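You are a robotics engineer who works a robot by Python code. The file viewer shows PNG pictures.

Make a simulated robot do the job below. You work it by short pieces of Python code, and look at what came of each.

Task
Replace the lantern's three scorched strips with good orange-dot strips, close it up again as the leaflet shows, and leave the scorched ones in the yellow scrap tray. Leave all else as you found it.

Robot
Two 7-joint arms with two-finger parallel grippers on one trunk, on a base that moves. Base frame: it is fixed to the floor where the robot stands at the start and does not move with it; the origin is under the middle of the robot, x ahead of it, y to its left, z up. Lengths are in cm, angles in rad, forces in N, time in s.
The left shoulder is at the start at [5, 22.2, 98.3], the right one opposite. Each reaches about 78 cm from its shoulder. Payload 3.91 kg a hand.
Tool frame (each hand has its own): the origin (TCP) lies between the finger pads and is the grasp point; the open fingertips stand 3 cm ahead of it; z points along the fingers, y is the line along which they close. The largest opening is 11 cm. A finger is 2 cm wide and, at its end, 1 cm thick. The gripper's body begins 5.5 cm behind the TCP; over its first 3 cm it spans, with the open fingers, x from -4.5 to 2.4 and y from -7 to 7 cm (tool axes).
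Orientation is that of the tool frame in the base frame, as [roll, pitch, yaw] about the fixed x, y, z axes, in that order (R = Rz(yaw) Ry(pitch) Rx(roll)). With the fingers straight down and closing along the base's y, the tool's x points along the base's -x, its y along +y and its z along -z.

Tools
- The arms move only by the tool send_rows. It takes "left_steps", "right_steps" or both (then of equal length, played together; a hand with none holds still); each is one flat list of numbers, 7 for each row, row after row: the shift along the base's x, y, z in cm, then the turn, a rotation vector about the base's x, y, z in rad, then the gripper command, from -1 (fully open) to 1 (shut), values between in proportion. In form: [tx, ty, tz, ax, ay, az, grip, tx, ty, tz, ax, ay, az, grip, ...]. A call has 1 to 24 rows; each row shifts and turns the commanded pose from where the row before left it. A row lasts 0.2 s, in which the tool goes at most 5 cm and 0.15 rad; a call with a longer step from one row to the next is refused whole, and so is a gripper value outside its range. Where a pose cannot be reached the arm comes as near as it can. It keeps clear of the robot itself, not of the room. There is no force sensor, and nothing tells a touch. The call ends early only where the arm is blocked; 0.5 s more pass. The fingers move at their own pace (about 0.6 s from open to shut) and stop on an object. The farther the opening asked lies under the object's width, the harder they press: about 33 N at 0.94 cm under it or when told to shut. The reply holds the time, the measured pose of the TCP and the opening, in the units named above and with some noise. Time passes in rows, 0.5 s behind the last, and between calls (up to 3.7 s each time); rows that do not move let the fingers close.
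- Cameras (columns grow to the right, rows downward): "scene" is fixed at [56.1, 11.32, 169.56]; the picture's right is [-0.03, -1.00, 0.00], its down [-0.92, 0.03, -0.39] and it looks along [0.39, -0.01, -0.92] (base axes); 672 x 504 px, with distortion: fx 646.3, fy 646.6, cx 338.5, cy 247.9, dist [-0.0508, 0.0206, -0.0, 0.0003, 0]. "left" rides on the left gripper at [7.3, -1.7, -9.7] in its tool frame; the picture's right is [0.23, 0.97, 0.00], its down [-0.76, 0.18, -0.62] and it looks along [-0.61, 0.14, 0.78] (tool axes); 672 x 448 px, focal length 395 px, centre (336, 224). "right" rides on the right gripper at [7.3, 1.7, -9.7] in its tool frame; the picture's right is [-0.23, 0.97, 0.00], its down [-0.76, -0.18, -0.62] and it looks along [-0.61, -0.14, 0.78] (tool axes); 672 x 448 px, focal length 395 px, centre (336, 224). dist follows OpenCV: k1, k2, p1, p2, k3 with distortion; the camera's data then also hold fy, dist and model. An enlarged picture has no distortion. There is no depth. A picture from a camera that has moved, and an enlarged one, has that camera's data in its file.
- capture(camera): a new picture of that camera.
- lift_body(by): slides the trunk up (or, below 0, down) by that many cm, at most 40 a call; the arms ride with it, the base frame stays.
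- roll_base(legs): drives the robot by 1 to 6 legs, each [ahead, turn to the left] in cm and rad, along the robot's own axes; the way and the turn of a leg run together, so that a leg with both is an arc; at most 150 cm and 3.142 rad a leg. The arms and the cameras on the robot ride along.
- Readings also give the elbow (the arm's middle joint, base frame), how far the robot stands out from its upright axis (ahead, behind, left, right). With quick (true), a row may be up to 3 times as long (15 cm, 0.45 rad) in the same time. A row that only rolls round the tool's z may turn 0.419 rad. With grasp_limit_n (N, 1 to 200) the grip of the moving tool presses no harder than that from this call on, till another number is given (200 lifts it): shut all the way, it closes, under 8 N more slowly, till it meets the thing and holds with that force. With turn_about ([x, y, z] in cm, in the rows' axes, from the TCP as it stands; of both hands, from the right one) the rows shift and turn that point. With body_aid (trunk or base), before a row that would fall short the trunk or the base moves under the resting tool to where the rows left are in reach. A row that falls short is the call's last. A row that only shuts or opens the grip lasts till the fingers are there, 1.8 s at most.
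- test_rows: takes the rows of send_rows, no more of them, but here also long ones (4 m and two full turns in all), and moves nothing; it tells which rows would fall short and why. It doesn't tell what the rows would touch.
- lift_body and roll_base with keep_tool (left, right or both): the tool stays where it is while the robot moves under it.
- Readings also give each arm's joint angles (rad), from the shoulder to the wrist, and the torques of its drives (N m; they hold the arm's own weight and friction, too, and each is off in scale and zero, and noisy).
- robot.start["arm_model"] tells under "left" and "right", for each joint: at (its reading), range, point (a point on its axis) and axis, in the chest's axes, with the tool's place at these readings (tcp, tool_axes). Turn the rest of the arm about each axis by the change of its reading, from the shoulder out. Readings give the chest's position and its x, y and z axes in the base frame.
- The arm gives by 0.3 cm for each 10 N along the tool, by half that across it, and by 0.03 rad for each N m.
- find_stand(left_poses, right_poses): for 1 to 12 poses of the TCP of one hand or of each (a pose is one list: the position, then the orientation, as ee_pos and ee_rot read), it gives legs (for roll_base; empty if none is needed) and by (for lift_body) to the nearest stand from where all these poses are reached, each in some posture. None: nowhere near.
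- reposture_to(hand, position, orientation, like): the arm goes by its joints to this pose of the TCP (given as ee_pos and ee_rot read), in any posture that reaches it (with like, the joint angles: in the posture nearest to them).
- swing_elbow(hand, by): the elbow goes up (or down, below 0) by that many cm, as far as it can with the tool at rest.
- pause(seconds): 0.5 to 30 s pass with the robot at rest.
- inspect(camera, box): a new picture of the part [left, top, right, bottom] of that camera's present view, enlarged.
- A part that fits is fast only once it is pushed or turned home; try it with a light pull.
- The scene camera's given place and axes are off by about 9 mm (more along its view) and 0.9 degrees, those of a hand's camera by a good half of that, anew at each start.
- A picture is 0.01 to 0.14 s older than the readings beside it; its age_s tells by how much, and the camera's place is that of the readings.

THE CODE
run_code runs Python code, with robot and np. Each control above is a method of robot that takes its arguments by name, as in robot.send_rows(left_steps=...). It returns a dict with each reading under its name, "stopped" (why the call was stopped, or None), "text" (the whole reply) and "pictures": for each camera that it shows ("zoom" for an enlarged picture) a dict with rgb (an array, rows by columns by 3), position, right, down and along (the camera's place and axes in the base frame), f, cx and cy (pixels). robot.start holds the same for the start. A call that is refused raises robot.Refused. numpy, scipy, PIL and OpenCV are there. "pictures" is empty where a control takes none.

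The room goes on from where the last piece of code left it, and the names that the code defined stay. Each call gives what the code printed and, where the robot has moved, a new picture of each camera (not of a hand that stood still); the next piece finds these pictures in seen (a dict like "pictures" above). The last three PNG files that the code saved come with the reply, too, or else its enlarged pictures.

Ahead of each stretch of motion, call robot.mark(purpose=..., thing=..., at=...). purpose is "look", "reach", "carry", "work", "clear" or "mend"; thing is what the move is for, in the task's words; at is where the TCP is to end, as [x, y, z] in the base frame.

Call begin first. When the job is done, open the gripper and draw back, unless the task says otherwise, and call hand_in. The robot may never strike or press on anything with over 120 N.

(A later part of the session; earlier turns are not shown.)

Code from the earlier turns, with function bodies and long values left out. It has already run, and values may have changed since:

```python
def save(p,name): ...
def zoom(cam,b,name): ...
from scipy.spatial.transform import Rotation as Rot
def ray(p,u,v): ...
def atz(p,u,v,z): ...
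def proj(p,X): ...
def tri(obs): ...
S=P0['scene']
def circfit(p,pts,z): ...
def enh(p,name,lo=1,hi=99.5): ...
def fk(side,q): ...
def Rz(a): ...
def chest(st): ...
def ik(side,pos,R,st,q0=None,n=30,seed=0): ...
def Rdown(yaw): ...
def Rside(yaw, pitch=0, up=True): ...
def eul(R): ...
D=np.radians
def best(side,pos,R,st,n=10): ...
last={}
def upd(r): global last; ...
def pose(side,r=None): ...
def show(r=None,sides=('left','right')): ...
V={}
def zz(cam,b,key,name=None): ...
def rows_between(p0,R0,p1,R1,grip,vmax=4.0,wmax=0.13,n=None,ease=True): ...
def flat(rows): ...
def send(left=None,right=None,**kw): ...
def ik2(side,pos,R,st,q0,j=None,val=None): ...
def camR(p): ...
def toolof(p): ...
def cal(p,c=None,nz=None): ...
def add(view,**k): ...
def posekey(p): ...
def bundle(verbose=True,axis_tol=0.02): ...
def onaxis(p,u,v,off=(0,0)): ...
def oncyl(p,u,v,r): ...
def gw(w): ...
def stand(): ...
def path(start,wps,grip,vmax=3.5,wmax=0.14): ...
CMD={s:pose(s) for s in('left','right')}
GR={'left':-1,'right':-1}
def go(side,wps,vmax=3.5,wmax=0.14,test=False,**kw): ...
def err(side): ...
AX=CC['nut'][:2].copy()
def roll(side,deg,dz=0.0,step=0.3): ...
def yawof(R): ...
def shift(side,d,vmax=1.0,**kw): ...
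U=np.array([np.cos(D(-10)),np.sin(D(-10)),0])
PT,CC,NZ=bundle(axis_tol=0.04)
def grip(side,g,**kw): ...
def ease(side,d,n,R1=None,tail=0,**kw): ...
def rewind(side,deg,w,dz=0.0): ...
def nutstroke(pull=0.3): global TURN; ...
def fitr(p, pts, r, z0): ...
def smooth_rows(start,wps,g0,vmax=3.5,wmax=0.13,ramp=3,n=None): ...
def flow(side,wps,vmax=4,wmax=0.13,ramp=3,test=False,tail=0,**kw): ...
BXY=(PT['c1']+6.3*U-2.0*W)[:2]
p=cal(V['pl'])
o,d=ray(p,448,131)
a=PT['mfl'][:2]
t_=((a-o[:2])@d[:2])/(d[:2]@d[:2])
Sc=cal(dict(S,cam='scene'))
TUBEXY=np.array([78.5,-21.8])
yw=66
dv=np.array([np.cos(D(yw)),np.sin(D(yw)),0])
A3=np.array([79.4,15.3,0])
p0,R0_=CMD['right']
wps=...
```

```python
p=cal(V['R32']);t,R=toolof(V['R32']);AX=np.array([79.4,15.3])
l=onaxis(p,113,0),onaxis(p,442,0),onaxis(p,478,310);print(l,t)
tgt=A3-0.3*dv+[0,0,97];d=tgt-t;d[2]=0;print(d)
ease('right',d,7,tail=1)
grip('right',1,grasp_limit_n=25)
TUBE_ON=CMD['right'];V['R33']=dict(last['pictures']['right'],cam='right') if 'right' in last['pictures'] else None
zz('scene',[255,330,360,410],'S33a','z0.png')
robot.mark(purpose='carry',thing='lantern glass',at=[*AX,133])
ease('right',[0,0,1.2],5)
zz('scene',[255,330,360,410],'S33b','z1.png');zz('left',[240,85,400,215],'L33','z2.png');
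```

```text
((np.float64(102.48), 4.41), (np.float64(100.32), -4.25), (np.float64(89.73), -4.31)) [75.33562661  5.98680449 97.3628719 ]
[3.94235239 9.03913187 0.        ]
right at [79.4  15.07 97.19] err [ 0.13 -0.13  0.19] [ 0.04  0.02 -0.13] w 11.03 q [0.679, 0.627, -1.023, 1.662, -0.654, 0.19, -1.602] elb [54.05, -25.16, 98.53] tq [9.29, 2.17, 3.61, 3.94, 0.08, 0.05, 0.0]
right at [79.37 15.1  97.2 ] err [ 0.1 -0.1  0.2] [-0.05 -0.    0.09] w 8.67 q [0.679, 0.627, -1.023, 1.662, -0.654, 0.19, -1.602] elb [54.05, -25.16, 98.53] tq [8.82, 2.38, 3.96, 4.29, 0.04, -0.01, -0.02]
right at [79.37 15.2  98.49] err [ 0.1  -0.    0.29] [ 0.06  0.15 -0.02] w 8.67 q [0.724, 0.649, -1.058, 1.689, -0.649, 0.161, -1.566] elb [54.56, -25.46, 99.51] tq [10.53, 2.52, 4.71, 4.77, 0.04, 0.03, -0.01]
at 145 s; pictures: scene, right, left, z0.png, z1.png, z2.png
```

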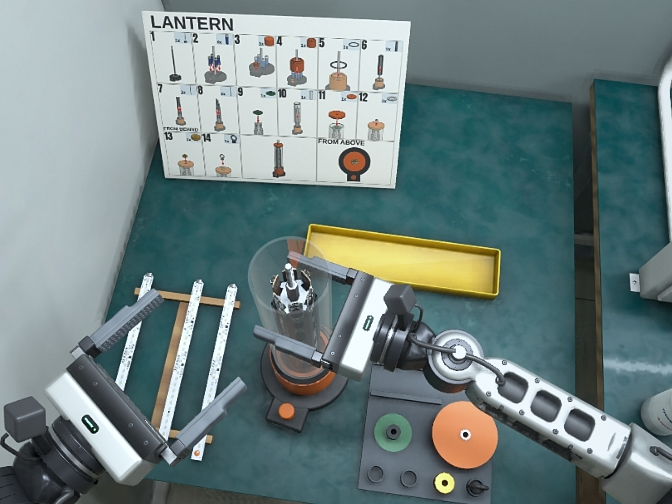

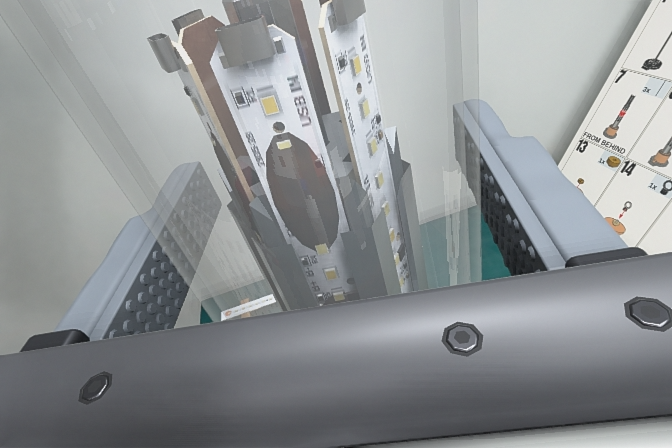

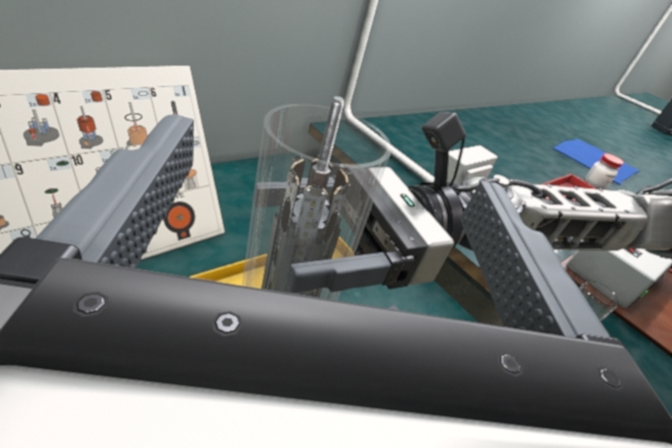

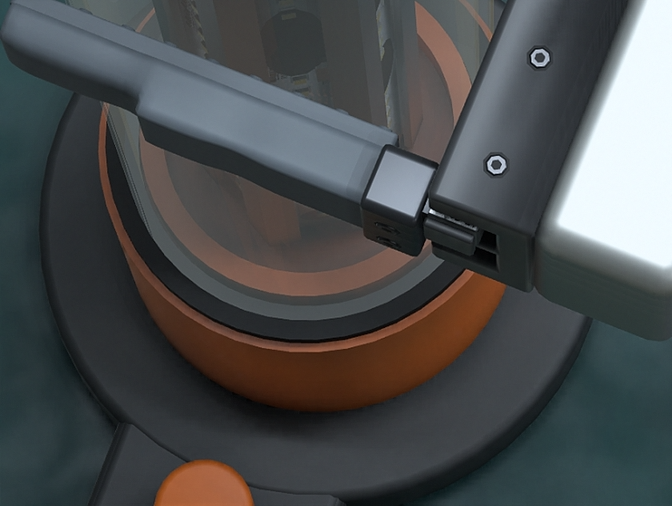

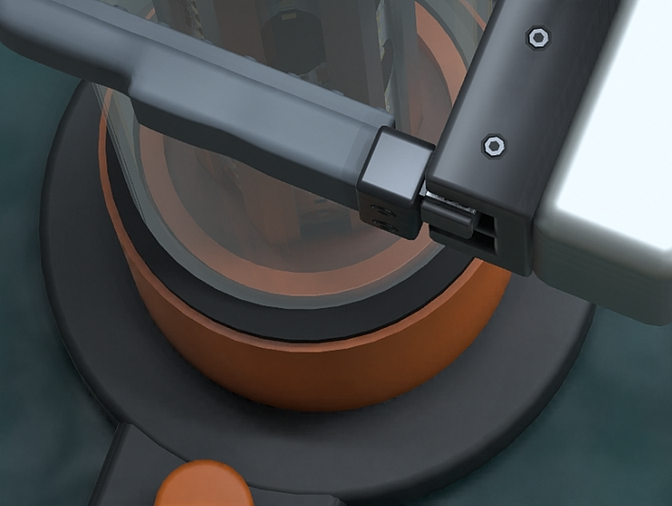

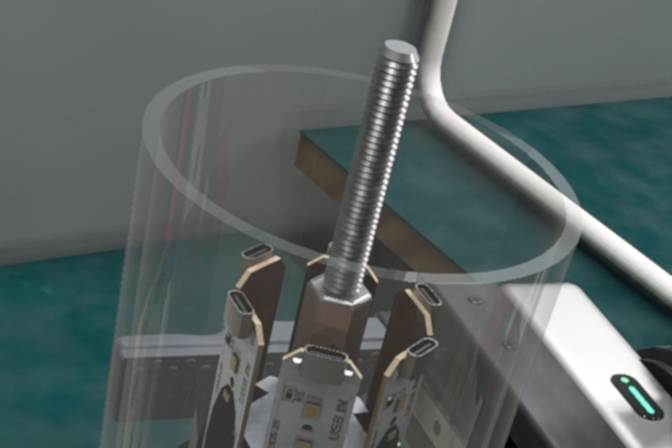

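```python
p0,R0_=CMD['right']
flow('right',[([p0[0],p0[1],133.5],R0_)],vmax=2.5,test=True)
flow('right',[([p0[0],p0[1],133.5],R0_)],vmax=2.5,ramp=3)
zz('left',[220,0,460,160],'L34','z0.png');zz('left',[255,140,385,270],'L34b','z1.png');
```

```text
18 every row is in reach
right at [ 79.4   15.33 133.87] err [0.13 0.13 0.37] [-0.03  0.1  -0.19] w 8.67 q [2.231, 0.717, -1.895, 1.744, -0.119, 0.084, -0.953] elb [56.92, -26.71, 131.56] tq [9.78, -0.44, 5.23, -2.99, -0.06, -0.78, -0.1]
at 149 s; pictures: scene, right, left, z0.png, z1.png
```

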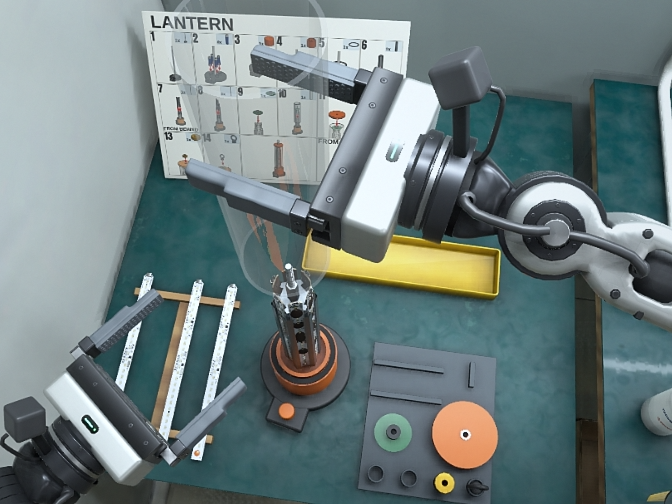

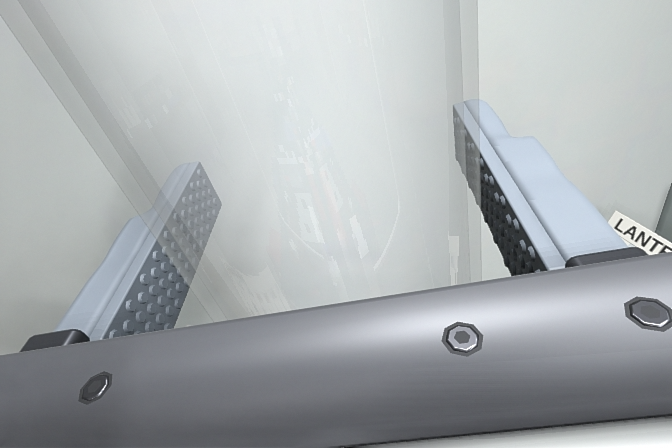

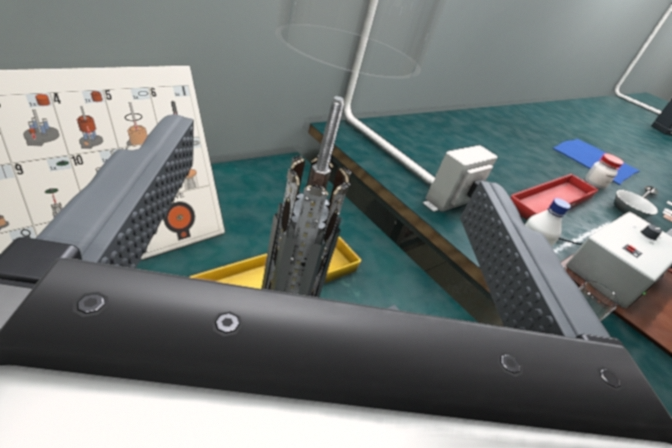

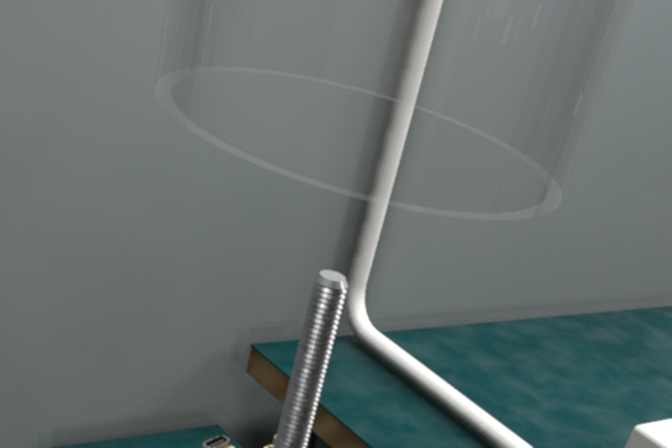

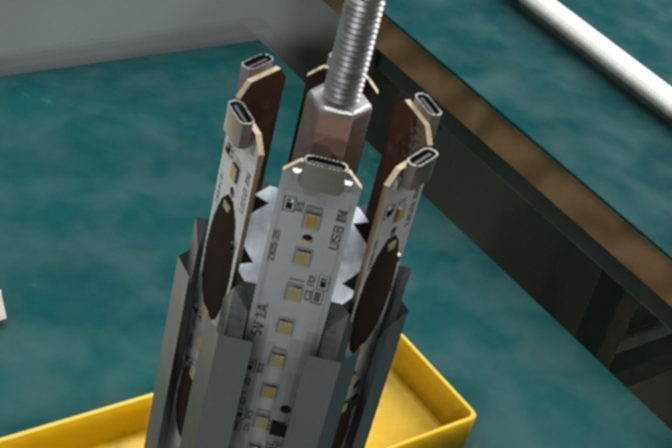

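```python
p=cal(V['L34']);tb=[(156,90),(170,73),(240,67),(340,84),(450,124),(540,169),(562,200),(530,216),(450,215),(350,195),(250,158),(180,117)]
for z in (112,112.5,113): print(z,circfit(p,tb,z))
print(onaxis(p,332,277))
Rp=Rside(D(-8))
wps=[([79.2,6,133.5],Rside(D(52))),([78.8,-10,125],Rside(D(22))),([78.5,-20.3,108],Rside(D(-3))),([*(TUBEXY-0.3*U[:2]),91],Rp)]
flow('right',wps,vmax=3.5,test=True);
```

```text
112 (array([80.85, 13.73,  4.58]), np.float64(0.39))
112.5 (array([79.54, 15.4 ,  4.22]), np.float64(0.36))
113 (array([78.24, 17.07,  3.85]), np.float64(0.33))
(np.float64(109.47), 0.05)
22 every row is in reach
at 149 s; pictures: scene
```

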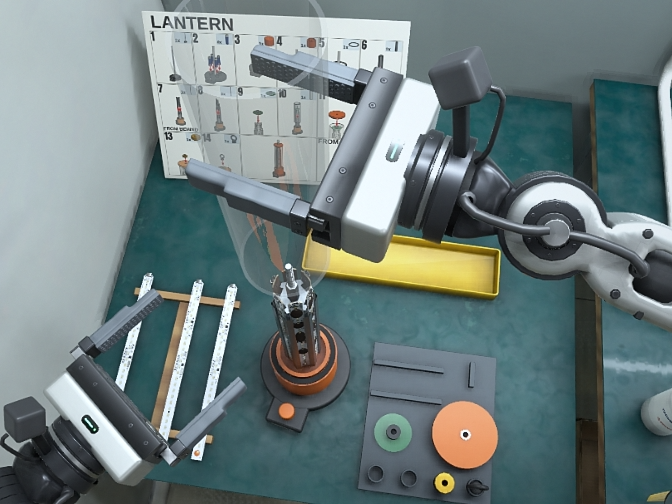

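```python
robot.mark(purpose='carry',thing='lantern glass',at=[*TUBEXY,87.3])
flow('right',wps,vmax=3.5)
zz('scene',[255,255,345,400],'S35','z0.png');zz('scene',[268,268,322,326],'S35b','z1.png');
```

```text
right at [ 78.2  -21.62  91.28] err [-0.    0.13  0.28] [ 0.01 -0.01 -0.06] w 8.67 q [1.176, 1.218, -2.114, 1.948, -0.801, -1.358, -0.801] elb [49.32, -36.89, 111.72] tq [6.68, 4.17, 3.72, 1.81, -0.73, -1.02, -0.06]
at 154 s; pictures: scene, right, left, z0.png, z1.png
```

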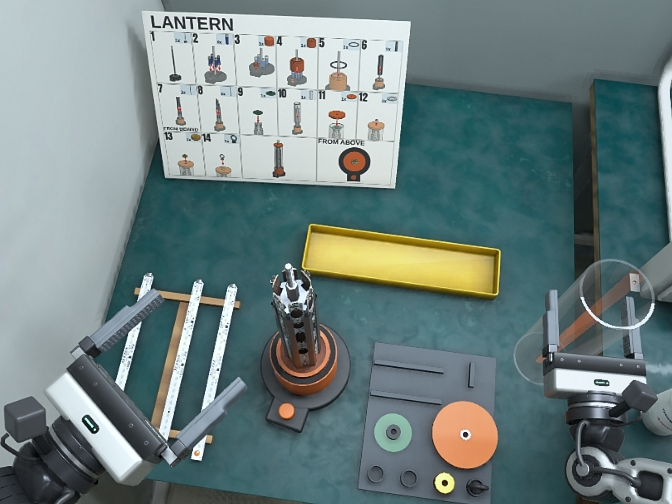

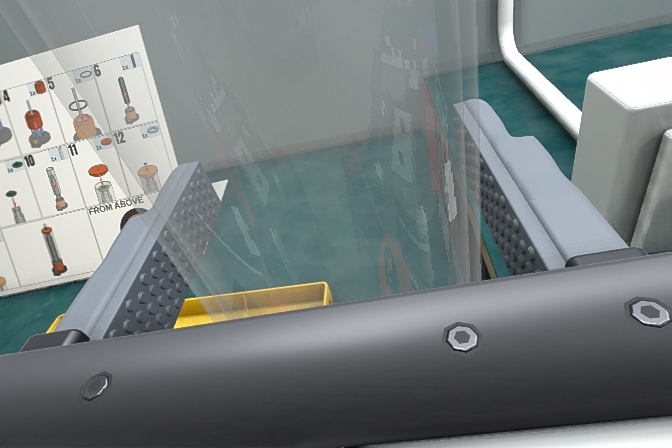

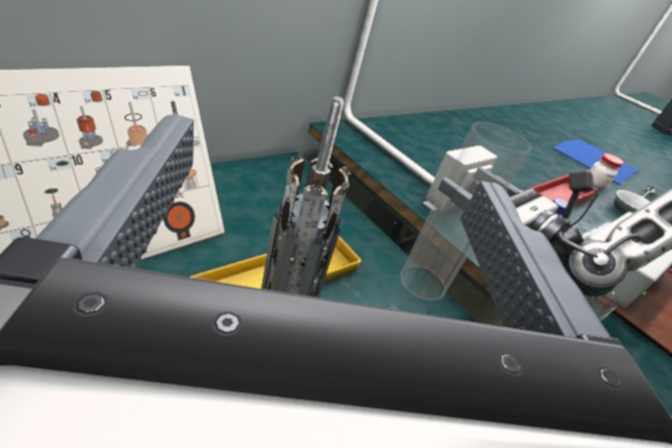

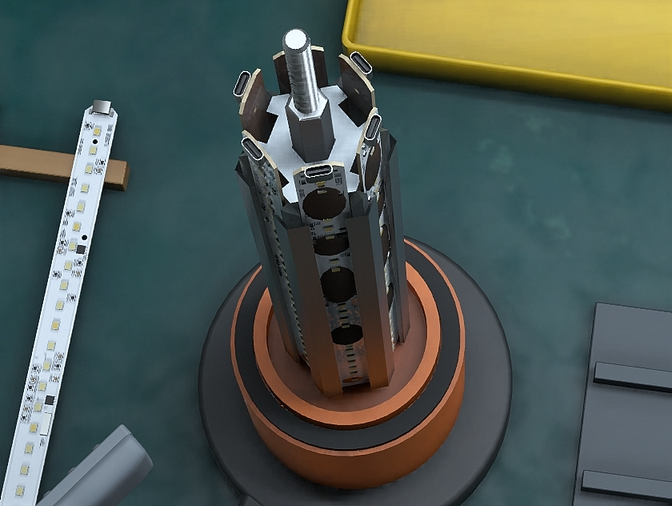

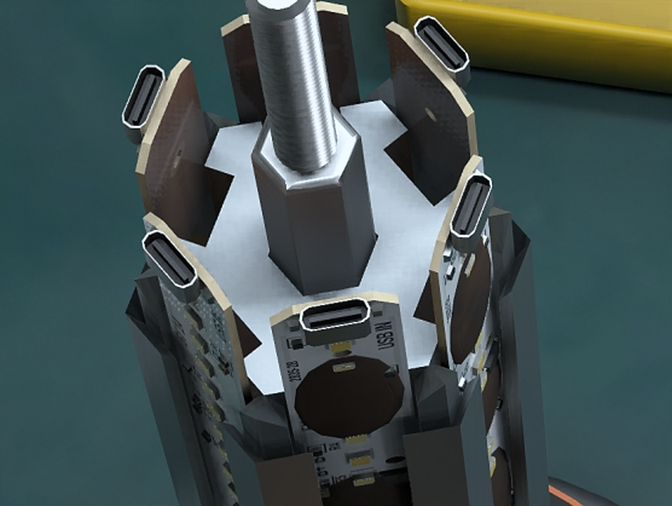

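```python
ease('right',[0,0,-3.7],7,tail=1)
for i in range(3):
    if last['right_ee_pos'][2]-CMD['right'][0][2]>0.42: break
    ease('right',[0,0,-0.25],1,tail=1)
zz('scene',[500,310,590,400],'S36','z0.png');
```

```text
right at [ 78.28 -21.89  87.53] err [ 0.08 -0.14  0.23] [-0.04  0.09 -0.17] w 8.67 q [1.087, 1.131, -2.115, 1.824, -0.827, -1.395, -0.717] elb [50.6, -35.38, 109.66] tq [7.08, 4.87, 3.5, 1.93, -0.72, -0.97, -0.02]
right at [ 78.18 -21.95  87.42] err [-0.02 -0.2   0.37] [-0.12 -0.11  0.06] w 8.67 q [1.084, 1.127, -2.114, 1.817, -0.831, -1.4, -0.714] elb [50.73, -35.58, 109.69] tq [5.5, 4.25, 2.76, 1.28, -0.36, -0.36, 0.04]
right at [ 78.19 -21.93  87.42] err [-0.01 -0.18  0.62] [-0.25 -0.11  0.  ] w 8.67 q [1.082, 1.126, -2.114, 1.815, -0.829, -1.398, -0.716] elb [50.82, -35.47, 109.81] tq [4.38, 3.55, 1.99, 2.13, -0.08, 0.55, 0.02]
at 157 s; pictures: scene, right, z0.png
```

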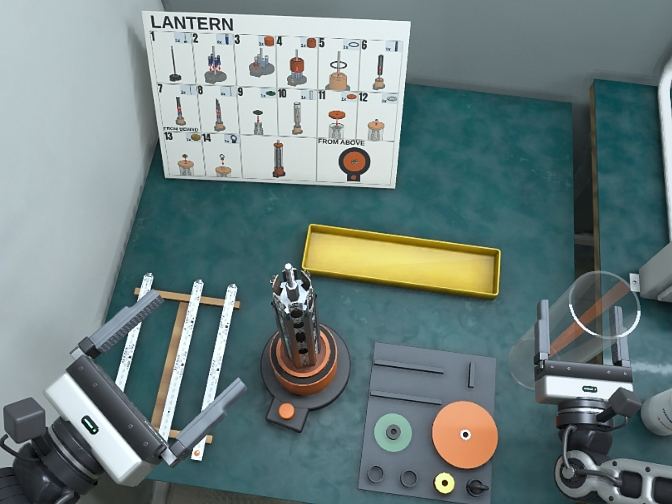

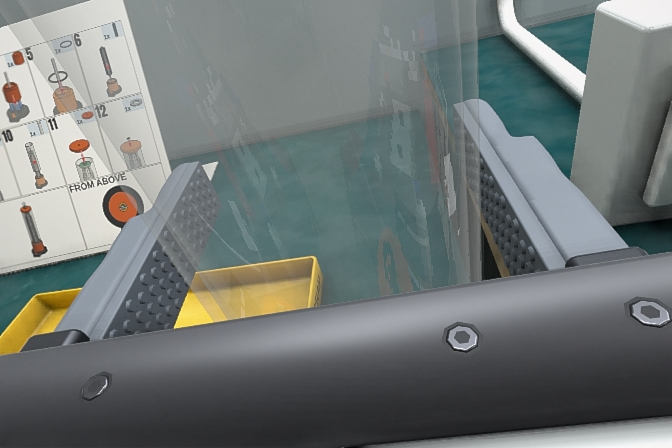

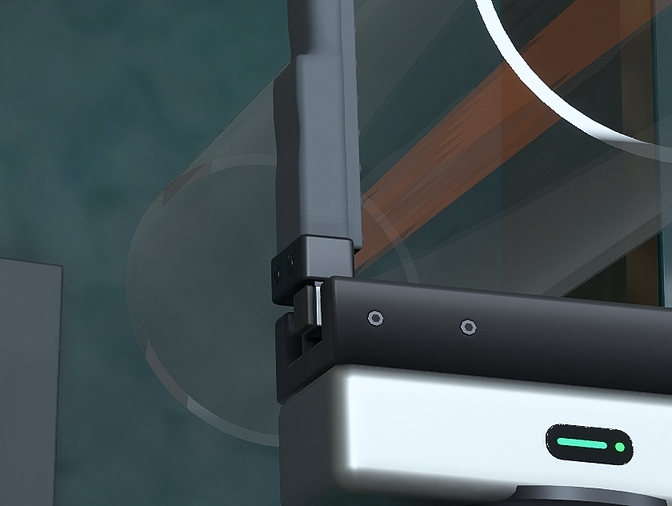

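```python
p=cal(V['S35b']);print('core top',onaxis(p,322,246))
p=cal(V['L34b']);print('rail tops',oncyl(p,235,338,2.6),oncyl(p,325,360,2.6),'inner',oncyl(p,245,282,2.15),oncyl(p,340,305,2.15),'shoulder',oncyl(p,281,176,2.15),oncyl(p,360,188,2.15))
robot.mark(purpose='clear',thing='lantern glass',at=[72,-21,100])
p0,R0_=CMD['right']
send(right=[[0,0,0.25,0,0,0,1],[0,0,0,0,0,0,-1]]);CMD['right']=(p0+[0,0,.25],R0_);GR['right']=-1;err('right')
TUBE_CMD=CMD['right']
def slot(a): 
    n=np.array([np.cos(D(a)),np.sin(D(a)),0]);return n,np.array([-n[1],n[0],0]),Rside(D(a+180))
n249,t249,R249=slot(249.4)
p0,R0_=CMD['right']
wps=[(p0-4*U+[0,0,2.5],R0_),(p0-6*U+[0,0,13],R0_),([73,-9,103],Rside(D(30)),gw(2.6)),(A3+9*n249+[0,0,102.2],Rside(D(64))),(A3+7*n249+[0,0,102.2],R249)]
flow('right',wps,test=True);
```

```text
core top (np.float64(100.67), 0.03)
rail tops (np.float64(99.44), np.float64(105.5)) (np.float64(99.44), np.float64(149.9)) inner (np.float64(100.55), np.float64(98.3)) (np.float64(100.59), np.float64(155.4)) shoulder (np.float64(103.43), np.float64(105.6)) (np.float64(103.63), np.float64(148.2))
right at [ 78.21 -21.57  87.21] err [0.01 0.18 0.16] [-0.22 -0.03  0.  ] w 10.99 q [1.08, 1.121, -2.112, 1.813, -0.829, -1.4, -0.716] elb [50.81, -35.44, 109.51] tq [6.53, 5.67, 3.0, 1.94, -0.55, -0.65, 0.0]
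18 every row is in reach
at 158 s; pictures: scene, right, left
```

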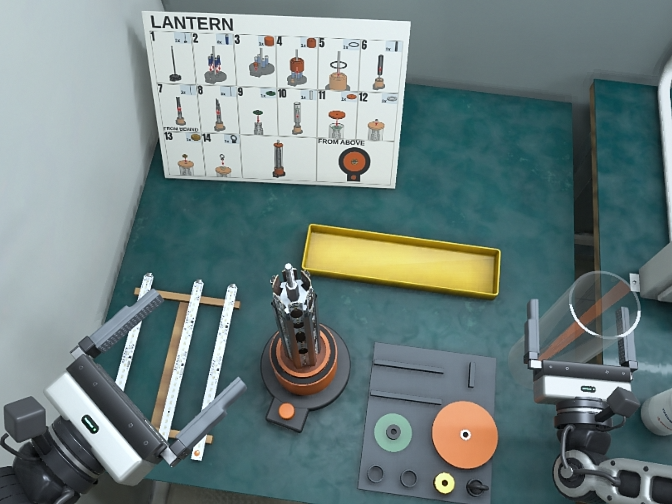

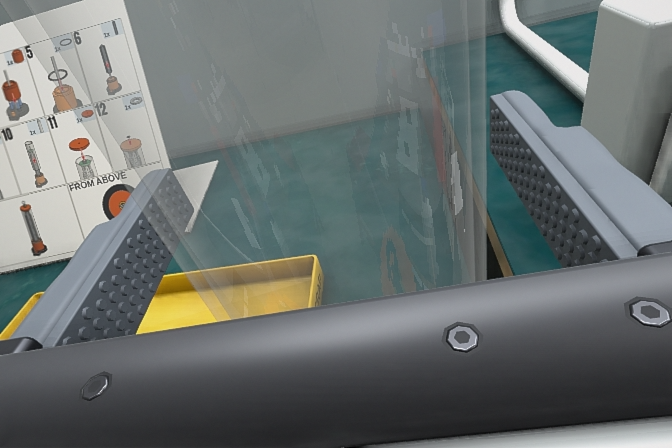

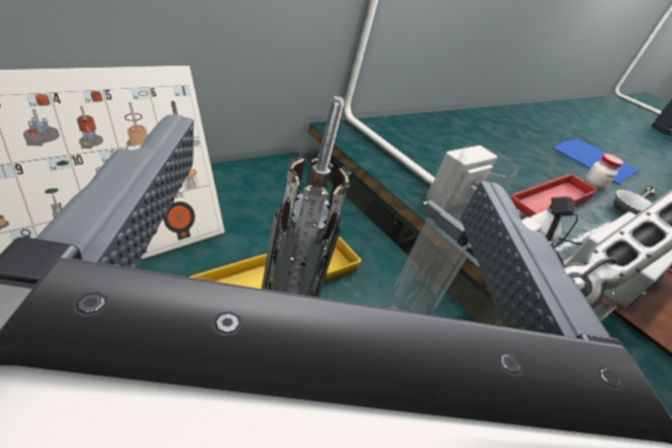

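```python
robot.mark(purpose='reach',thing='scorched strip',at=list(A3+4.75*n249+[0,0,102.4]))
flow('right',wps,tail=1)
zz('right',[245,45,415,215],'R37','z0.png');zz('scene',[268,265,348,330],'S37','z1.png');zz('left',[265,145,405,255],'L37','z2.png');
```

```text
right at [ 77.09   8.72 102.34] err [ 0.15 -0.03  0.14] [-0.05 -0.    0.07] w 2.62 q [1.522, 0.934, -2.021, 1.871, -1.976, -0.464, 0.194] elb [57.61, -31.34, 115.11] tq [9.22, 0.31, 4.33, 0.86, -0.03, -0.91, -0.07]
at 162 s; pictures: scene, right, z0.png, z1.png, z2.png
```

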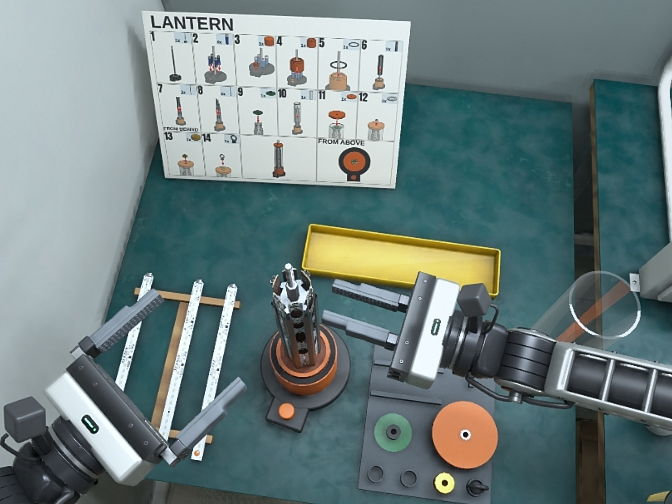

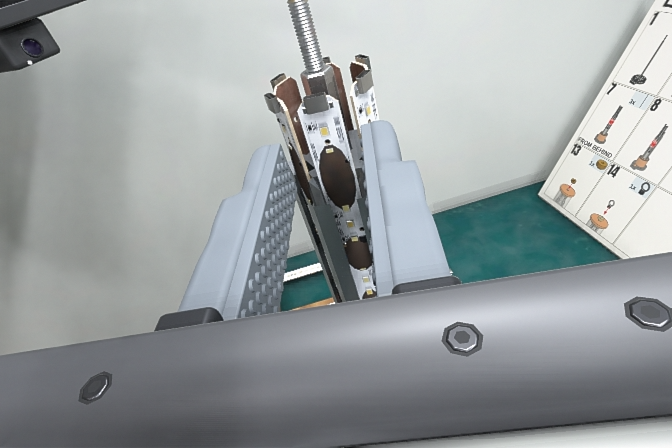

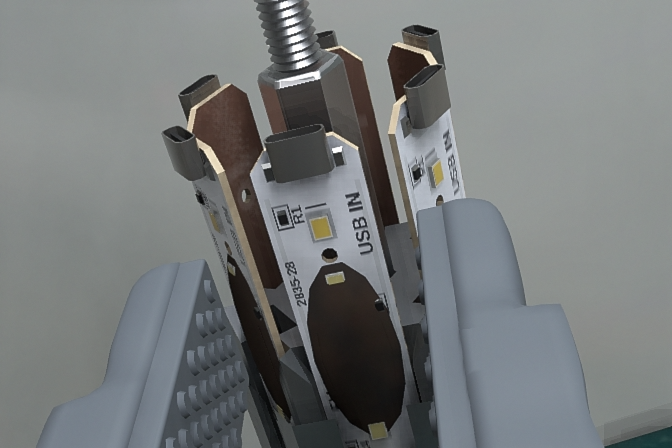

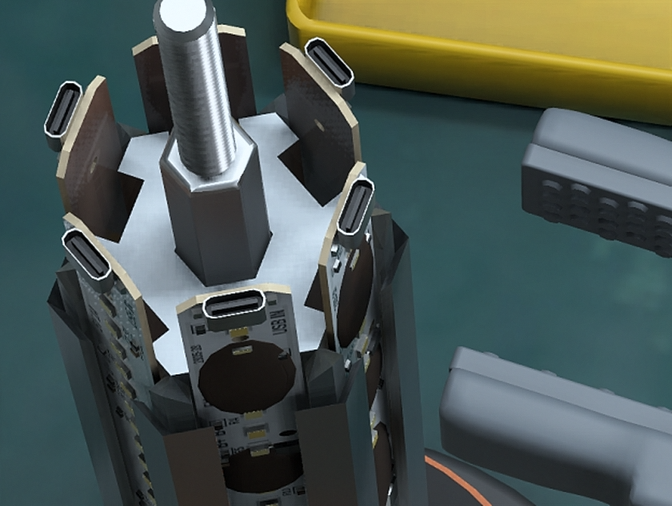

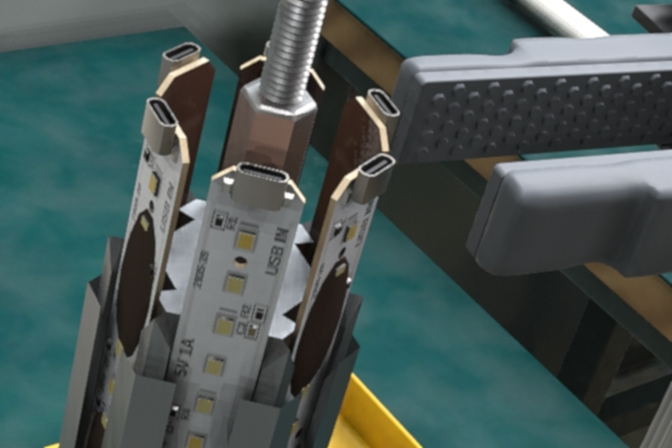

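```python
ps_,pr_,pl_=cal(V['S37']),cal(V['R37']),cal(V['L37']);t,R=toolof(V['R37'])
def loc(X,a): 
    n,tt,_=slot(a);d=np.array(X)-A3;return np.array([d@n,d@tt,d[2]]).round(2)
for n,ob in dict(usb=[(ps_,356,206),(pr_,297,130)],shL=[(ps_,333,265),(pr_,251,173)],shR=[(ps_,368,165),(pr_,358,148)],fL=[(ps_,459,347),(pr_,207,260)],fR=[(ps_,526,146),(pr_,418,210)],
  usb189=[(ps_,234,301),(pr_,178,134),(pl_,377,164)],usb309=[(ps_,330,62),(pr_,424,76)],usb129=[(ps_,86,253),(pr_,198,85),(pl_,263,172)],usb69=[(ps_,63,110),(pl_,160,111)],usb249=[(ps_,356,206),(pl_,382,102)]).items():
    X,e=tri(ob);d=X[:2]-AX;print(n,loc(X,249.4),e,np.linalg.norm(d).round(2),np.degrees(np.arctan2(d[1],d[0])).round(1))
print('tool',loc(t,249.4),[loc(t+R@[1,s*1.33,3],249.4) for s in(-1,1)])
```

```text
usb [  2.1    0.08 104.06] [0.05, 0.05] 2.11 -108.4
shL [  2.03  -0.71 103.6 ] [0.02, 0.02] 2.15 -129.8
shR [  2.     0.84 103.58] [0.03, 0.03] 2.17 -87.7
fL [  4.03  -1.2  103.37] [0.03, 0.03] 4.2 -127.2
fR [  4.01   1.7  103.47] [0.11, 0.11] 4.36 -87.6
usb189 [  1.03  -1.78 104.06] [0.03, 0.02, 0.03] 2.06 -170.7
usb309 [  1.07   1.94 104.05] [0.01, 0.01] 2.21 -49.5
usb129 [ -1.13  -1.76 104.05] [0.03, 0.03, 0.03] 2.1 126.6
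usb69 [ -2.2    0.08 104.08] [0.02, 0.02] 2.2 67.4
usb249 [  2.12   0.04 104.08] [0.01, 0.01] 2.12 -109.6
tool [  7.02   0.19 102.44] [array([  4.02,  -1.14, 103.44]), array([  4.02,   1.52, 103.44])]
at 162 s; pictures: none, as the robot has not moved
```

```python
GR['right']=gw(2.2)
ease('right',-2.3*n249-0.15*t249,6,tail=1)
zz('right',[245,75,415,215],'R38','z0.png');zz('scene',[283,272,343,324],'S38','z1.png');print(loc(toolof(V['R38'])[0],249.4))
```

```text
right at [ 77.73  10.89 102.44] err [ 0.12 -0.06  0.24] [-0.05 -0.01  0.12] w 2.24 q [1.491, 0.869, -1.97, 1.836, -1.918, -0.433, 0.148] elb [58.6, -29.65, 114.98] tq [9.57, 0.46, 4.01, 0.89, -0.13, -0.99, -0.03]
[  4.83  -0.04 102.57]
at 164 s; pictures: scene, right, z0.png, z1.png
```

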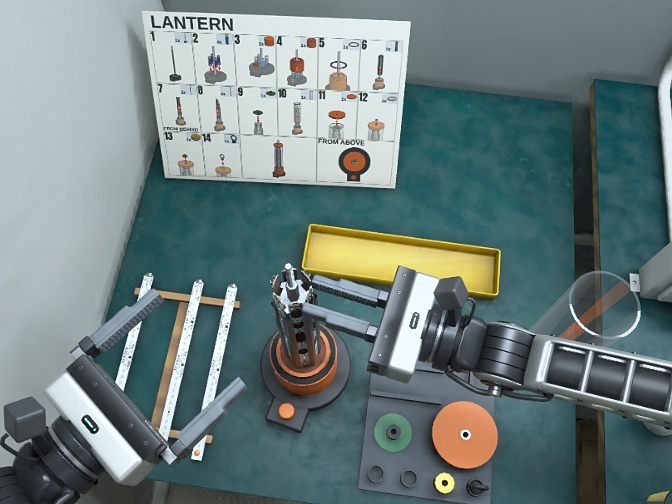

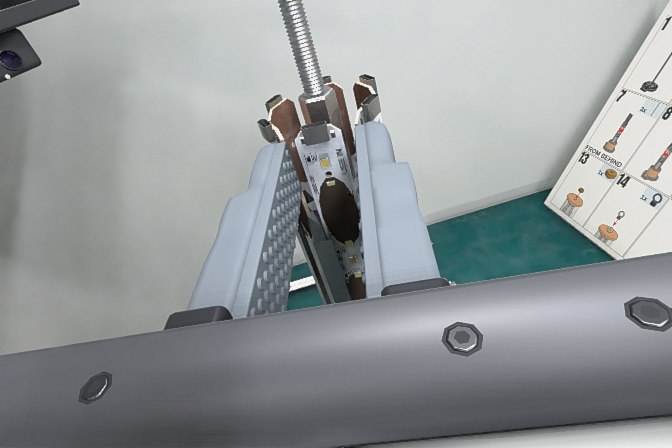

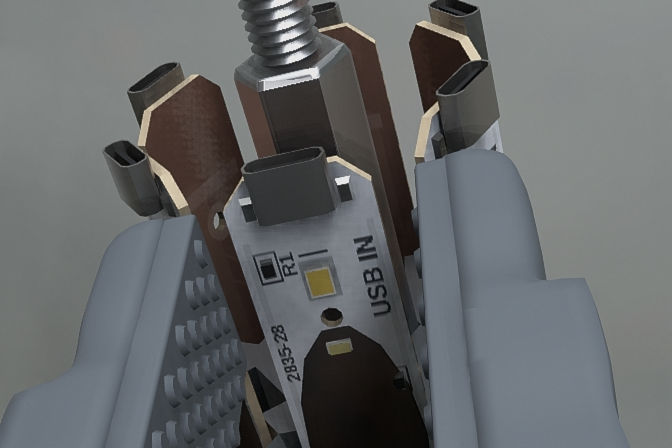

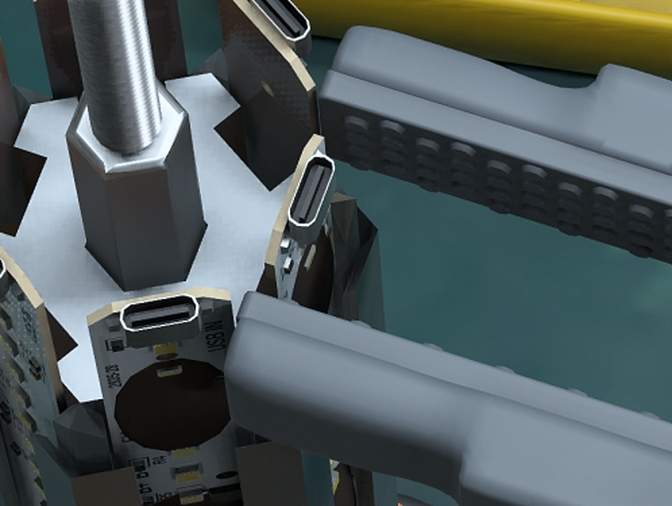

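```python
ps_,pr_=cal(V['S38']),cal(V['R38'])
for n,ob in dict(usb=[(ps_,311,191),(pr_,283,158)],shL=[(ps_,276,267),(pr_,224,211)],shR=[(ps_,324,139),(pr_,371,179)],fL=[(ps_,247,292),(pr_,195,215)],fR=[(ps_,321,96),(pr_,416,165)]).items():
    X,e=tri(ob);print(n,loc(X,249.4),e,loc(atz(ob[0][0],*ob[0][1:],103.55),249.4))
print(loc(atz(ps_,231,300,103.6),249.4),loc(atz(ps_,315,87,103.6),249.4))
```

```text
usb [  2.14  -0.05 104.08] [0.06, 0.06] [  2.04   0.18 103.55]
shL [  1.99  -0.84 103.59] [0.05, 0.05] [  1.97  -0.77 103.55]
shR [  1.99   0.74 103.59] [0.05, 0.05] [  1.97   0.81 103.55]
fL [  1.78  -1.19 103.52] [0.05, 0.05] [  1.76  -1.15 103.55]
fR [  1.79   1.21 103.54] [0.06, 0.06] [  1.77   1.27 103.55]
[  1.63  -1.31 103.6 ] [  1.68   1.34 103.6 ]
at 164 s; pictures: none, as the robot has not moved
```

```python
ease('right',-0.09*n249,1)
grip('right',1,grasp_limit_n=15)
zz('scene',[283,272,343,324],'S39','z0.png')
robot.mark(purpose='work',thing='scorched strip',at=list(A3+4.7*n249+[0,0,130]))
ease('right',[0,0,1.0],5)
zz('right',[245,75,415,215],'R39','z1.png');zz('left',[265,125,405,235],'L39','z2.png');
```

```text
right at [ 77.71  10.93 102.43] err [ 0.07 -0.11  0.23] [-0.04 -0.02  0.18] w 2.24 q [1.489, 0.866, -1.969, 1.834, -1.915, -0.431, 0.145] elb [58.6, -29.65, 114.98] tq [8.91, 0.82, 4.3, 1.17, 0.0, -0.79, -0.02]
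right at [ 77.7   10.91 102.43] err [ 0.06 -0.13  0.23] [-0.14 -0.08 -0.16] w 1.54 q [1.489, 0.867, -1.969, 1.836, -1.915, -0.431, 0.143] elb [58.6, -29.65, 114.98] tq [9.07, 1.44, 4.13, 1.04, -0.05, -0.84, -0.02]
right at [ 77.7   10.84 103.47] err [ 0.06 -0.2   0.27] [-0.03 -0.04  0.01] w 1.54 q [1.508, 0.876, -1.96, 1.852, -1.909, -0.412, 0.152] elb [58.62, -29.85, 115.63] tq [8.97, 0.38, 4.76, 1.01, -0.05, -0.94, -0.06]
at 166 s; pictures: scene, right, z0.png, z1.png, z2.png
```

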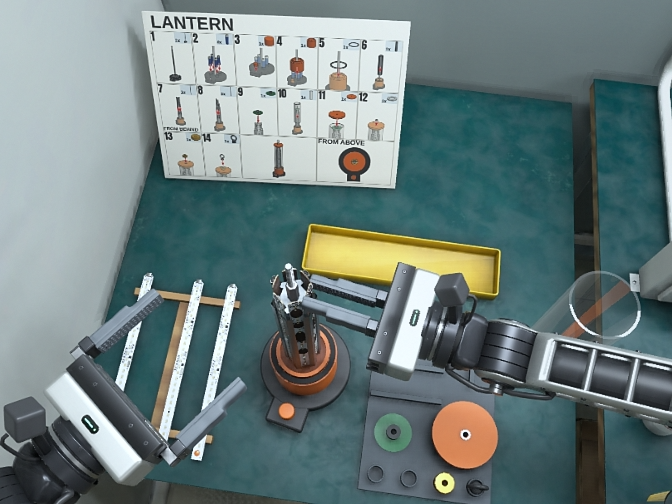

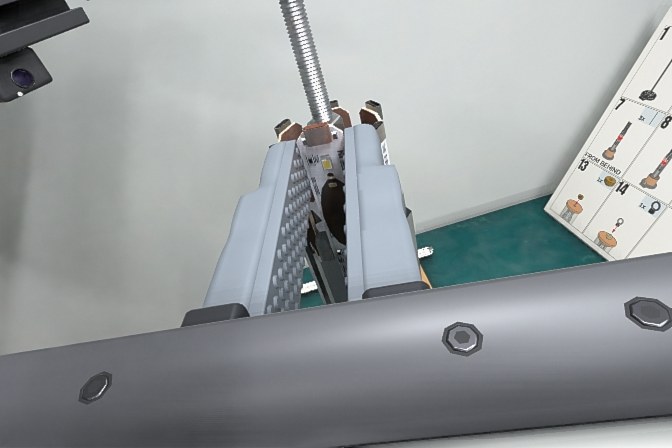

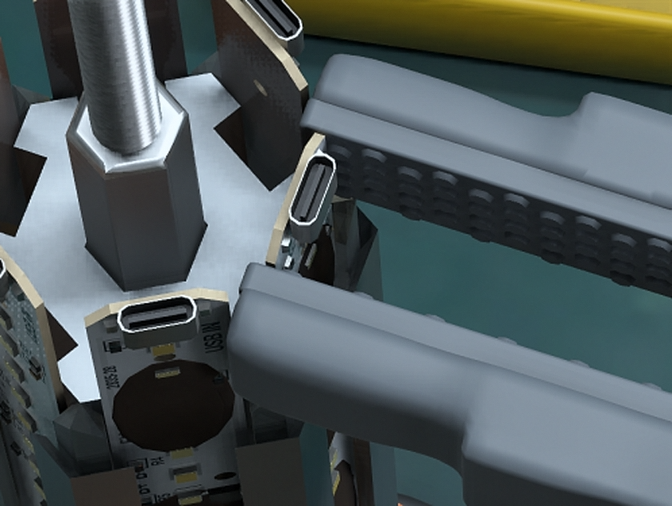

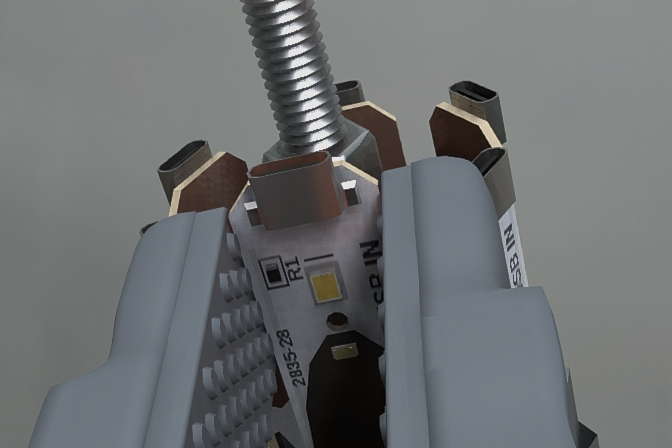

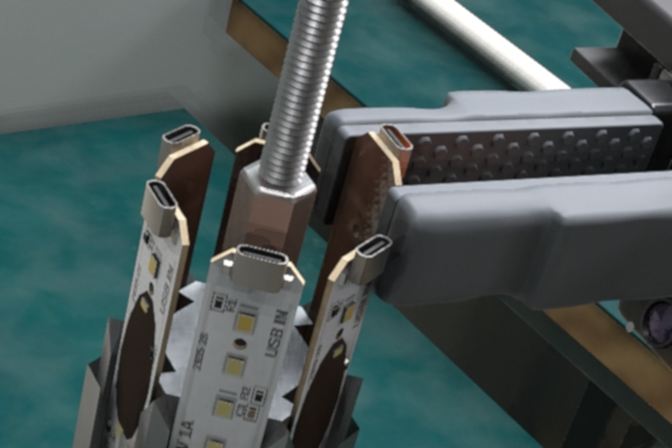

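```python
p0,R0_=CMD['right']
flow('right',[(p0+[0,0,25.8],R0_)],vmax=1.6,ramp=3,tail=1)
zz('left',[265,125,405,255],'L40','z0.png');zz('scene',[275,270,335,330],'S40','z1.png');zz('right',[245,75,415,215],'R40','z2.png');
```

```text
right at [ 77.63  11.01 129.42] err [-0.01 -0.03  0.42] [-0.04 -0.01  0.01] w 1.54 q [2.421, 0.803, -2.25, 1.88, -2.08, -0.291, 1.018] elb [53.5, -29.4, 132.59] tq [8.34, -3.03, 4.01, -2.82, 0.09, -0.47, -0.01]
at 171 s; pictures: scene, right, left, z0.png, z1.png, z2.png
```

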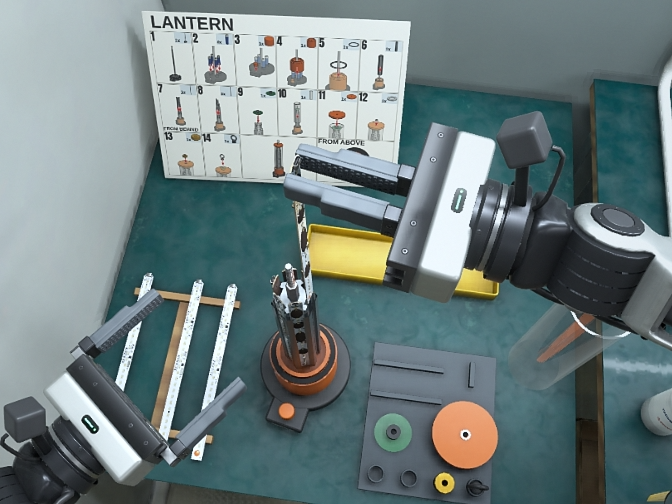

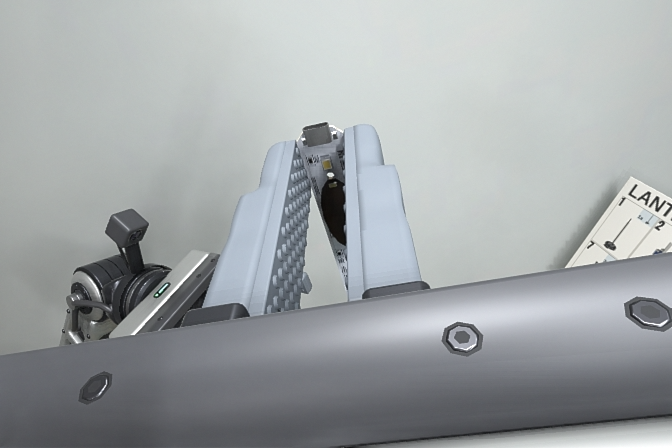

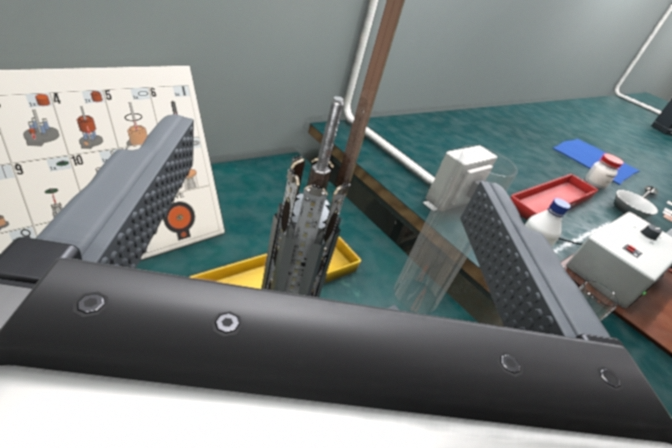

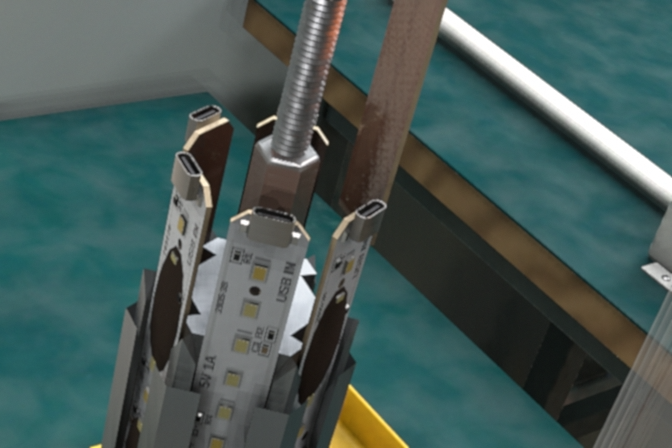

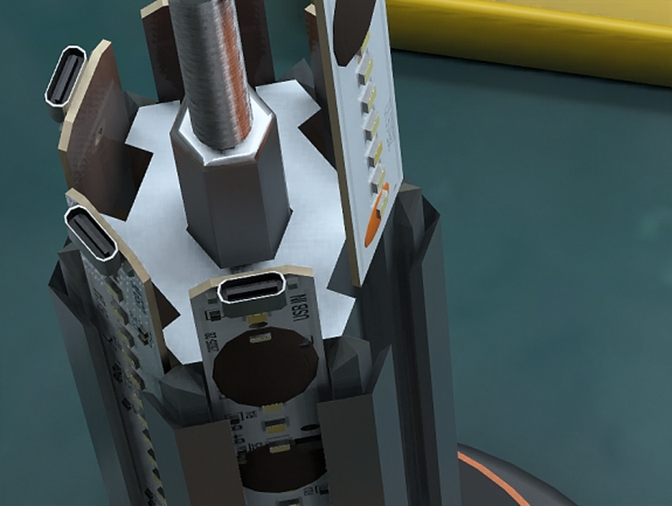

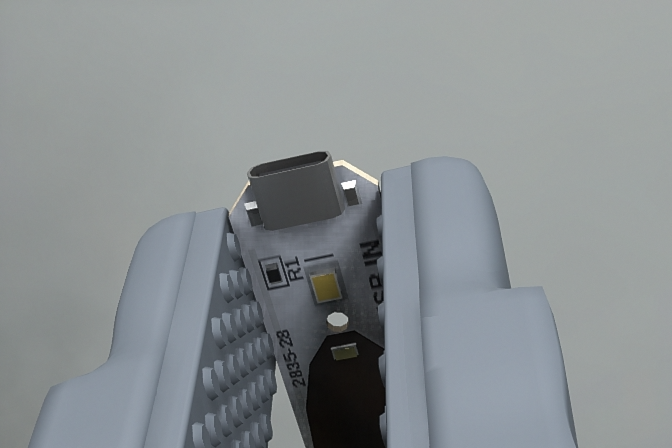

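```python
Z=np.array([0,0,1.]);TC=np.array([96.75,-1.4,0]);TW=np.array([np.cos(D(79.6)),np.sin(D(79.6)),0]);TU=np.array([TW[1],-TW[0],0])
def traypose(roll,du=0,dv=0,h=67.0,pitch=0):
    R=Rot.from_rotvec(-TW*D(roll)).as_matrix()@Rdown(D(79.6))
    R=Rot.from_rotvec(TU*D(pitch)).as_matrix()@R
    tip=TC+TW*(12.65+dv)+TU*du+Z*h
    return tip-3*R[:,2],R
print(traypose(20)[1][:,2],traypose(0,pitch=5)[1][:,2])
SP={1:(np.array([95.5,41.3]),-9.8),2:(np.array([94.2,32.8]),-9.9),3:(np.array([93.2,27.1]),-9.7)}
def sparepose(k,phi=0,back=1.5,z=67.5):
    e,a=SP[k];u=np.array([np.cos(D(a)),np.sin(D(a)),0]);R=Rside(D(a),D(90-phi))
    return np.r_[e,z]-back*u-2.0*R[:,2],R
def slotpose(a,z,phi=0,r=4.7):
    n,_,_=slot(a);return A3+r*n+Z*z,Rside(D(a+180),-D(phi))
def wr(p,R): return p-19.04*R[:,2]
def quick(side,P,st):
    # best wrist margin over the elbow circle
    p,R=P;c,C=chest(st);sh=c+C@[5,22.22*(1 if side=='left' else -1),0];w=wr(p,R);d=np.linalg.norm(w-sh)
    if d>58.4 or d<18.6: return f'{d:4.0f} --'
    a=(29.8**2-28.9**2+d*d)/(2*d);rho=np.sqrt(29.8**2-a*a);e=(w-sh)/d;u=np.cross(e,Z);u/=np.linalg.norm(u);v=np.cross(u,e)
    b=[]
    for th in(-90,0,90,180):
        el=sh+a*e+rho*(np.cos(D(th))*u*(-1 if side=='left' else 1)+np.sin(D(th))*v);f=(w-el)/28.9;b.append(np.degrees(np.arccos(f@R[:,2])))
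    return f'{d:4.1f} dn{b[0]:4.0f} out{b[1]:4.0f} up{b[2]:4.0f} in{b[3]:4.0f}'
for st in[(39,11,D(4),106),(40,11,D(0),104),(38,10,D(-5),104)]:
    print(st)
    for n,s,P in[('tray20','right',traypose(20,-1.5)),('tray0','right',traypose(0,-1.5)),('189lo','right',slotpose(189.4,102.4)),('189hi','right',slotpose(189.4,129.4)),('249lo','right',slotpose(249.4,102.4)),('249hi','right',slotpose(249.4,129.4)),
      ('69lo','left',slotpose(69.4,102.4)),('69hi','left',slotpose(69.4,129.4)),('189lo','left',slotpose(189.4,102.4)),('189hi','left',slotpose(189.4,129.4)),('249lo','left',slotpose(249.4,102.4)),('249hi','left',slotpose(249.4,129.4)),
      ('sp1','left',sparepose(1)),('sp3','left',sparepose(3)),('tray0','left',traypose(0,-1.5,1.5)),('tray15','left',traypose(15,-1.5,1.5))]:
        print('  ',s,n,quick(s,P,st))
```

```text
[ 0.33640126 -0.06174118 -0.93969262] [ 0.01573328  0.0857239  -0.9961947 ]
(39, 11, np.float64(0.06981317007977318), 106)
   right tray20 53.6 dn  79 out  64 up  32 in  52
   right tray0   59 --
   right 189lo 24.8 dn  73 out 122 up  82 in  12
   right 189hi 33.9 dn  95 out 117 up  56 in  24
   right 249lo 26.1 dn  75 out   6 up  82 in 126
   right 249hi 34.8 dn  93 out  23 up  61 in 120
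   left 69lo 45.6 dn 111 out  76 up 108 in 155
   left 69hi 51.2 dn 104 out  83 up 116 in 142
   left 189lo 26.2 dn  78 out 133 up  84 in   4
   left 189hi 34.9 dn  93 out 126 up  68 in  23
   left 249lo 49.7 dn 120 out 157 up 117 in  91
   left 249hi 54.8 dn 113 out 141 up 124 in 100
   left sp1 55.0 dn  92 out  73 up  51 in  73
   left sp3 52.6 dn  97 out  73 up  44 in  73
   left tray0   62 --
   left tray15 56.4 dn  73 out  59 up  41 in  58
(40, 11, np.float64(0.0), 104)
   right tray20 53.6 dn  81 out  66 up  34 in  55
   right tray0   59 --
   right 189lo 25.2 dn  75 out 121 up  79 in  12
   right 189hi 35.8 dn  95 out 115 up  55 in  26
   right 249lo 26.4 dn  76 out   5 up  79 in 125
   right 249hi 36.6 dn  93 out  25 up  60 in 118
   left 69lo 43.0 dn 109 out  73 up 108 in 160
   left 69hi 49.9 dn 102 out  81 up 116 in 143
   left 189lo 24.5 dn  82 out 140 up  84 in   6
   left 189hi 35.2 dn  93 out 131 up  73 in  26
   left 249lo 47.9 dn 119 out 162 up 118 in  90
   left 249hi 54.2 dn 112 out 143 up 126 in 100
   left sp1 52.1 dn 101 out  75 up  45 in  75
   left sp3 49.6 dn 105 out  75 up  39 in  75
   left tray0   59 --
   left tray15 53.4 dn  83 out  63 up  33 in  60
(38, 10, np.float64(-0.08726646259971647), 104)
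   right tray20 57.6 dn  69 out  62 up  47 in  56
   right tray0   63 --
   right 189lo 28.3 dn  70 out 112 up  74 in  14
   right 189hi 38.0 dn  92 out 106 up  49 in  27
   right 249lo 30.6 dn  74 out   2 up  76 in 119
   right 249hi 39.7 dn  89 out  25 up  59 in 112
   left 69lo 43.3 dn 111 out  75 up 109 in 162
   left 69hi 50.1 dn 103 out  83 up 118 in 144
   left 189lo 23.2 dn  82 out 140 up  84 in   2
   left 189hi 34.3 dn  94 out 131 up  71 in  25
   left 249lo 46.7 dn 118 out 163 up 116 in  87
   left 249hi 53.1 dn 110 out 144 up 125 in  96
   left sp1 52.4 dn 100 out  75 up  46 in  75
   left sp3 49.5 dn 105 out  75 up  39 in  75
   left tray0 58.1 dn  83 out  75 up  67 in  75
   left tray15 53.0 dn  84 out  63 up  32 in  60
at 171 s; pictures: none, as the robot has not moved
```

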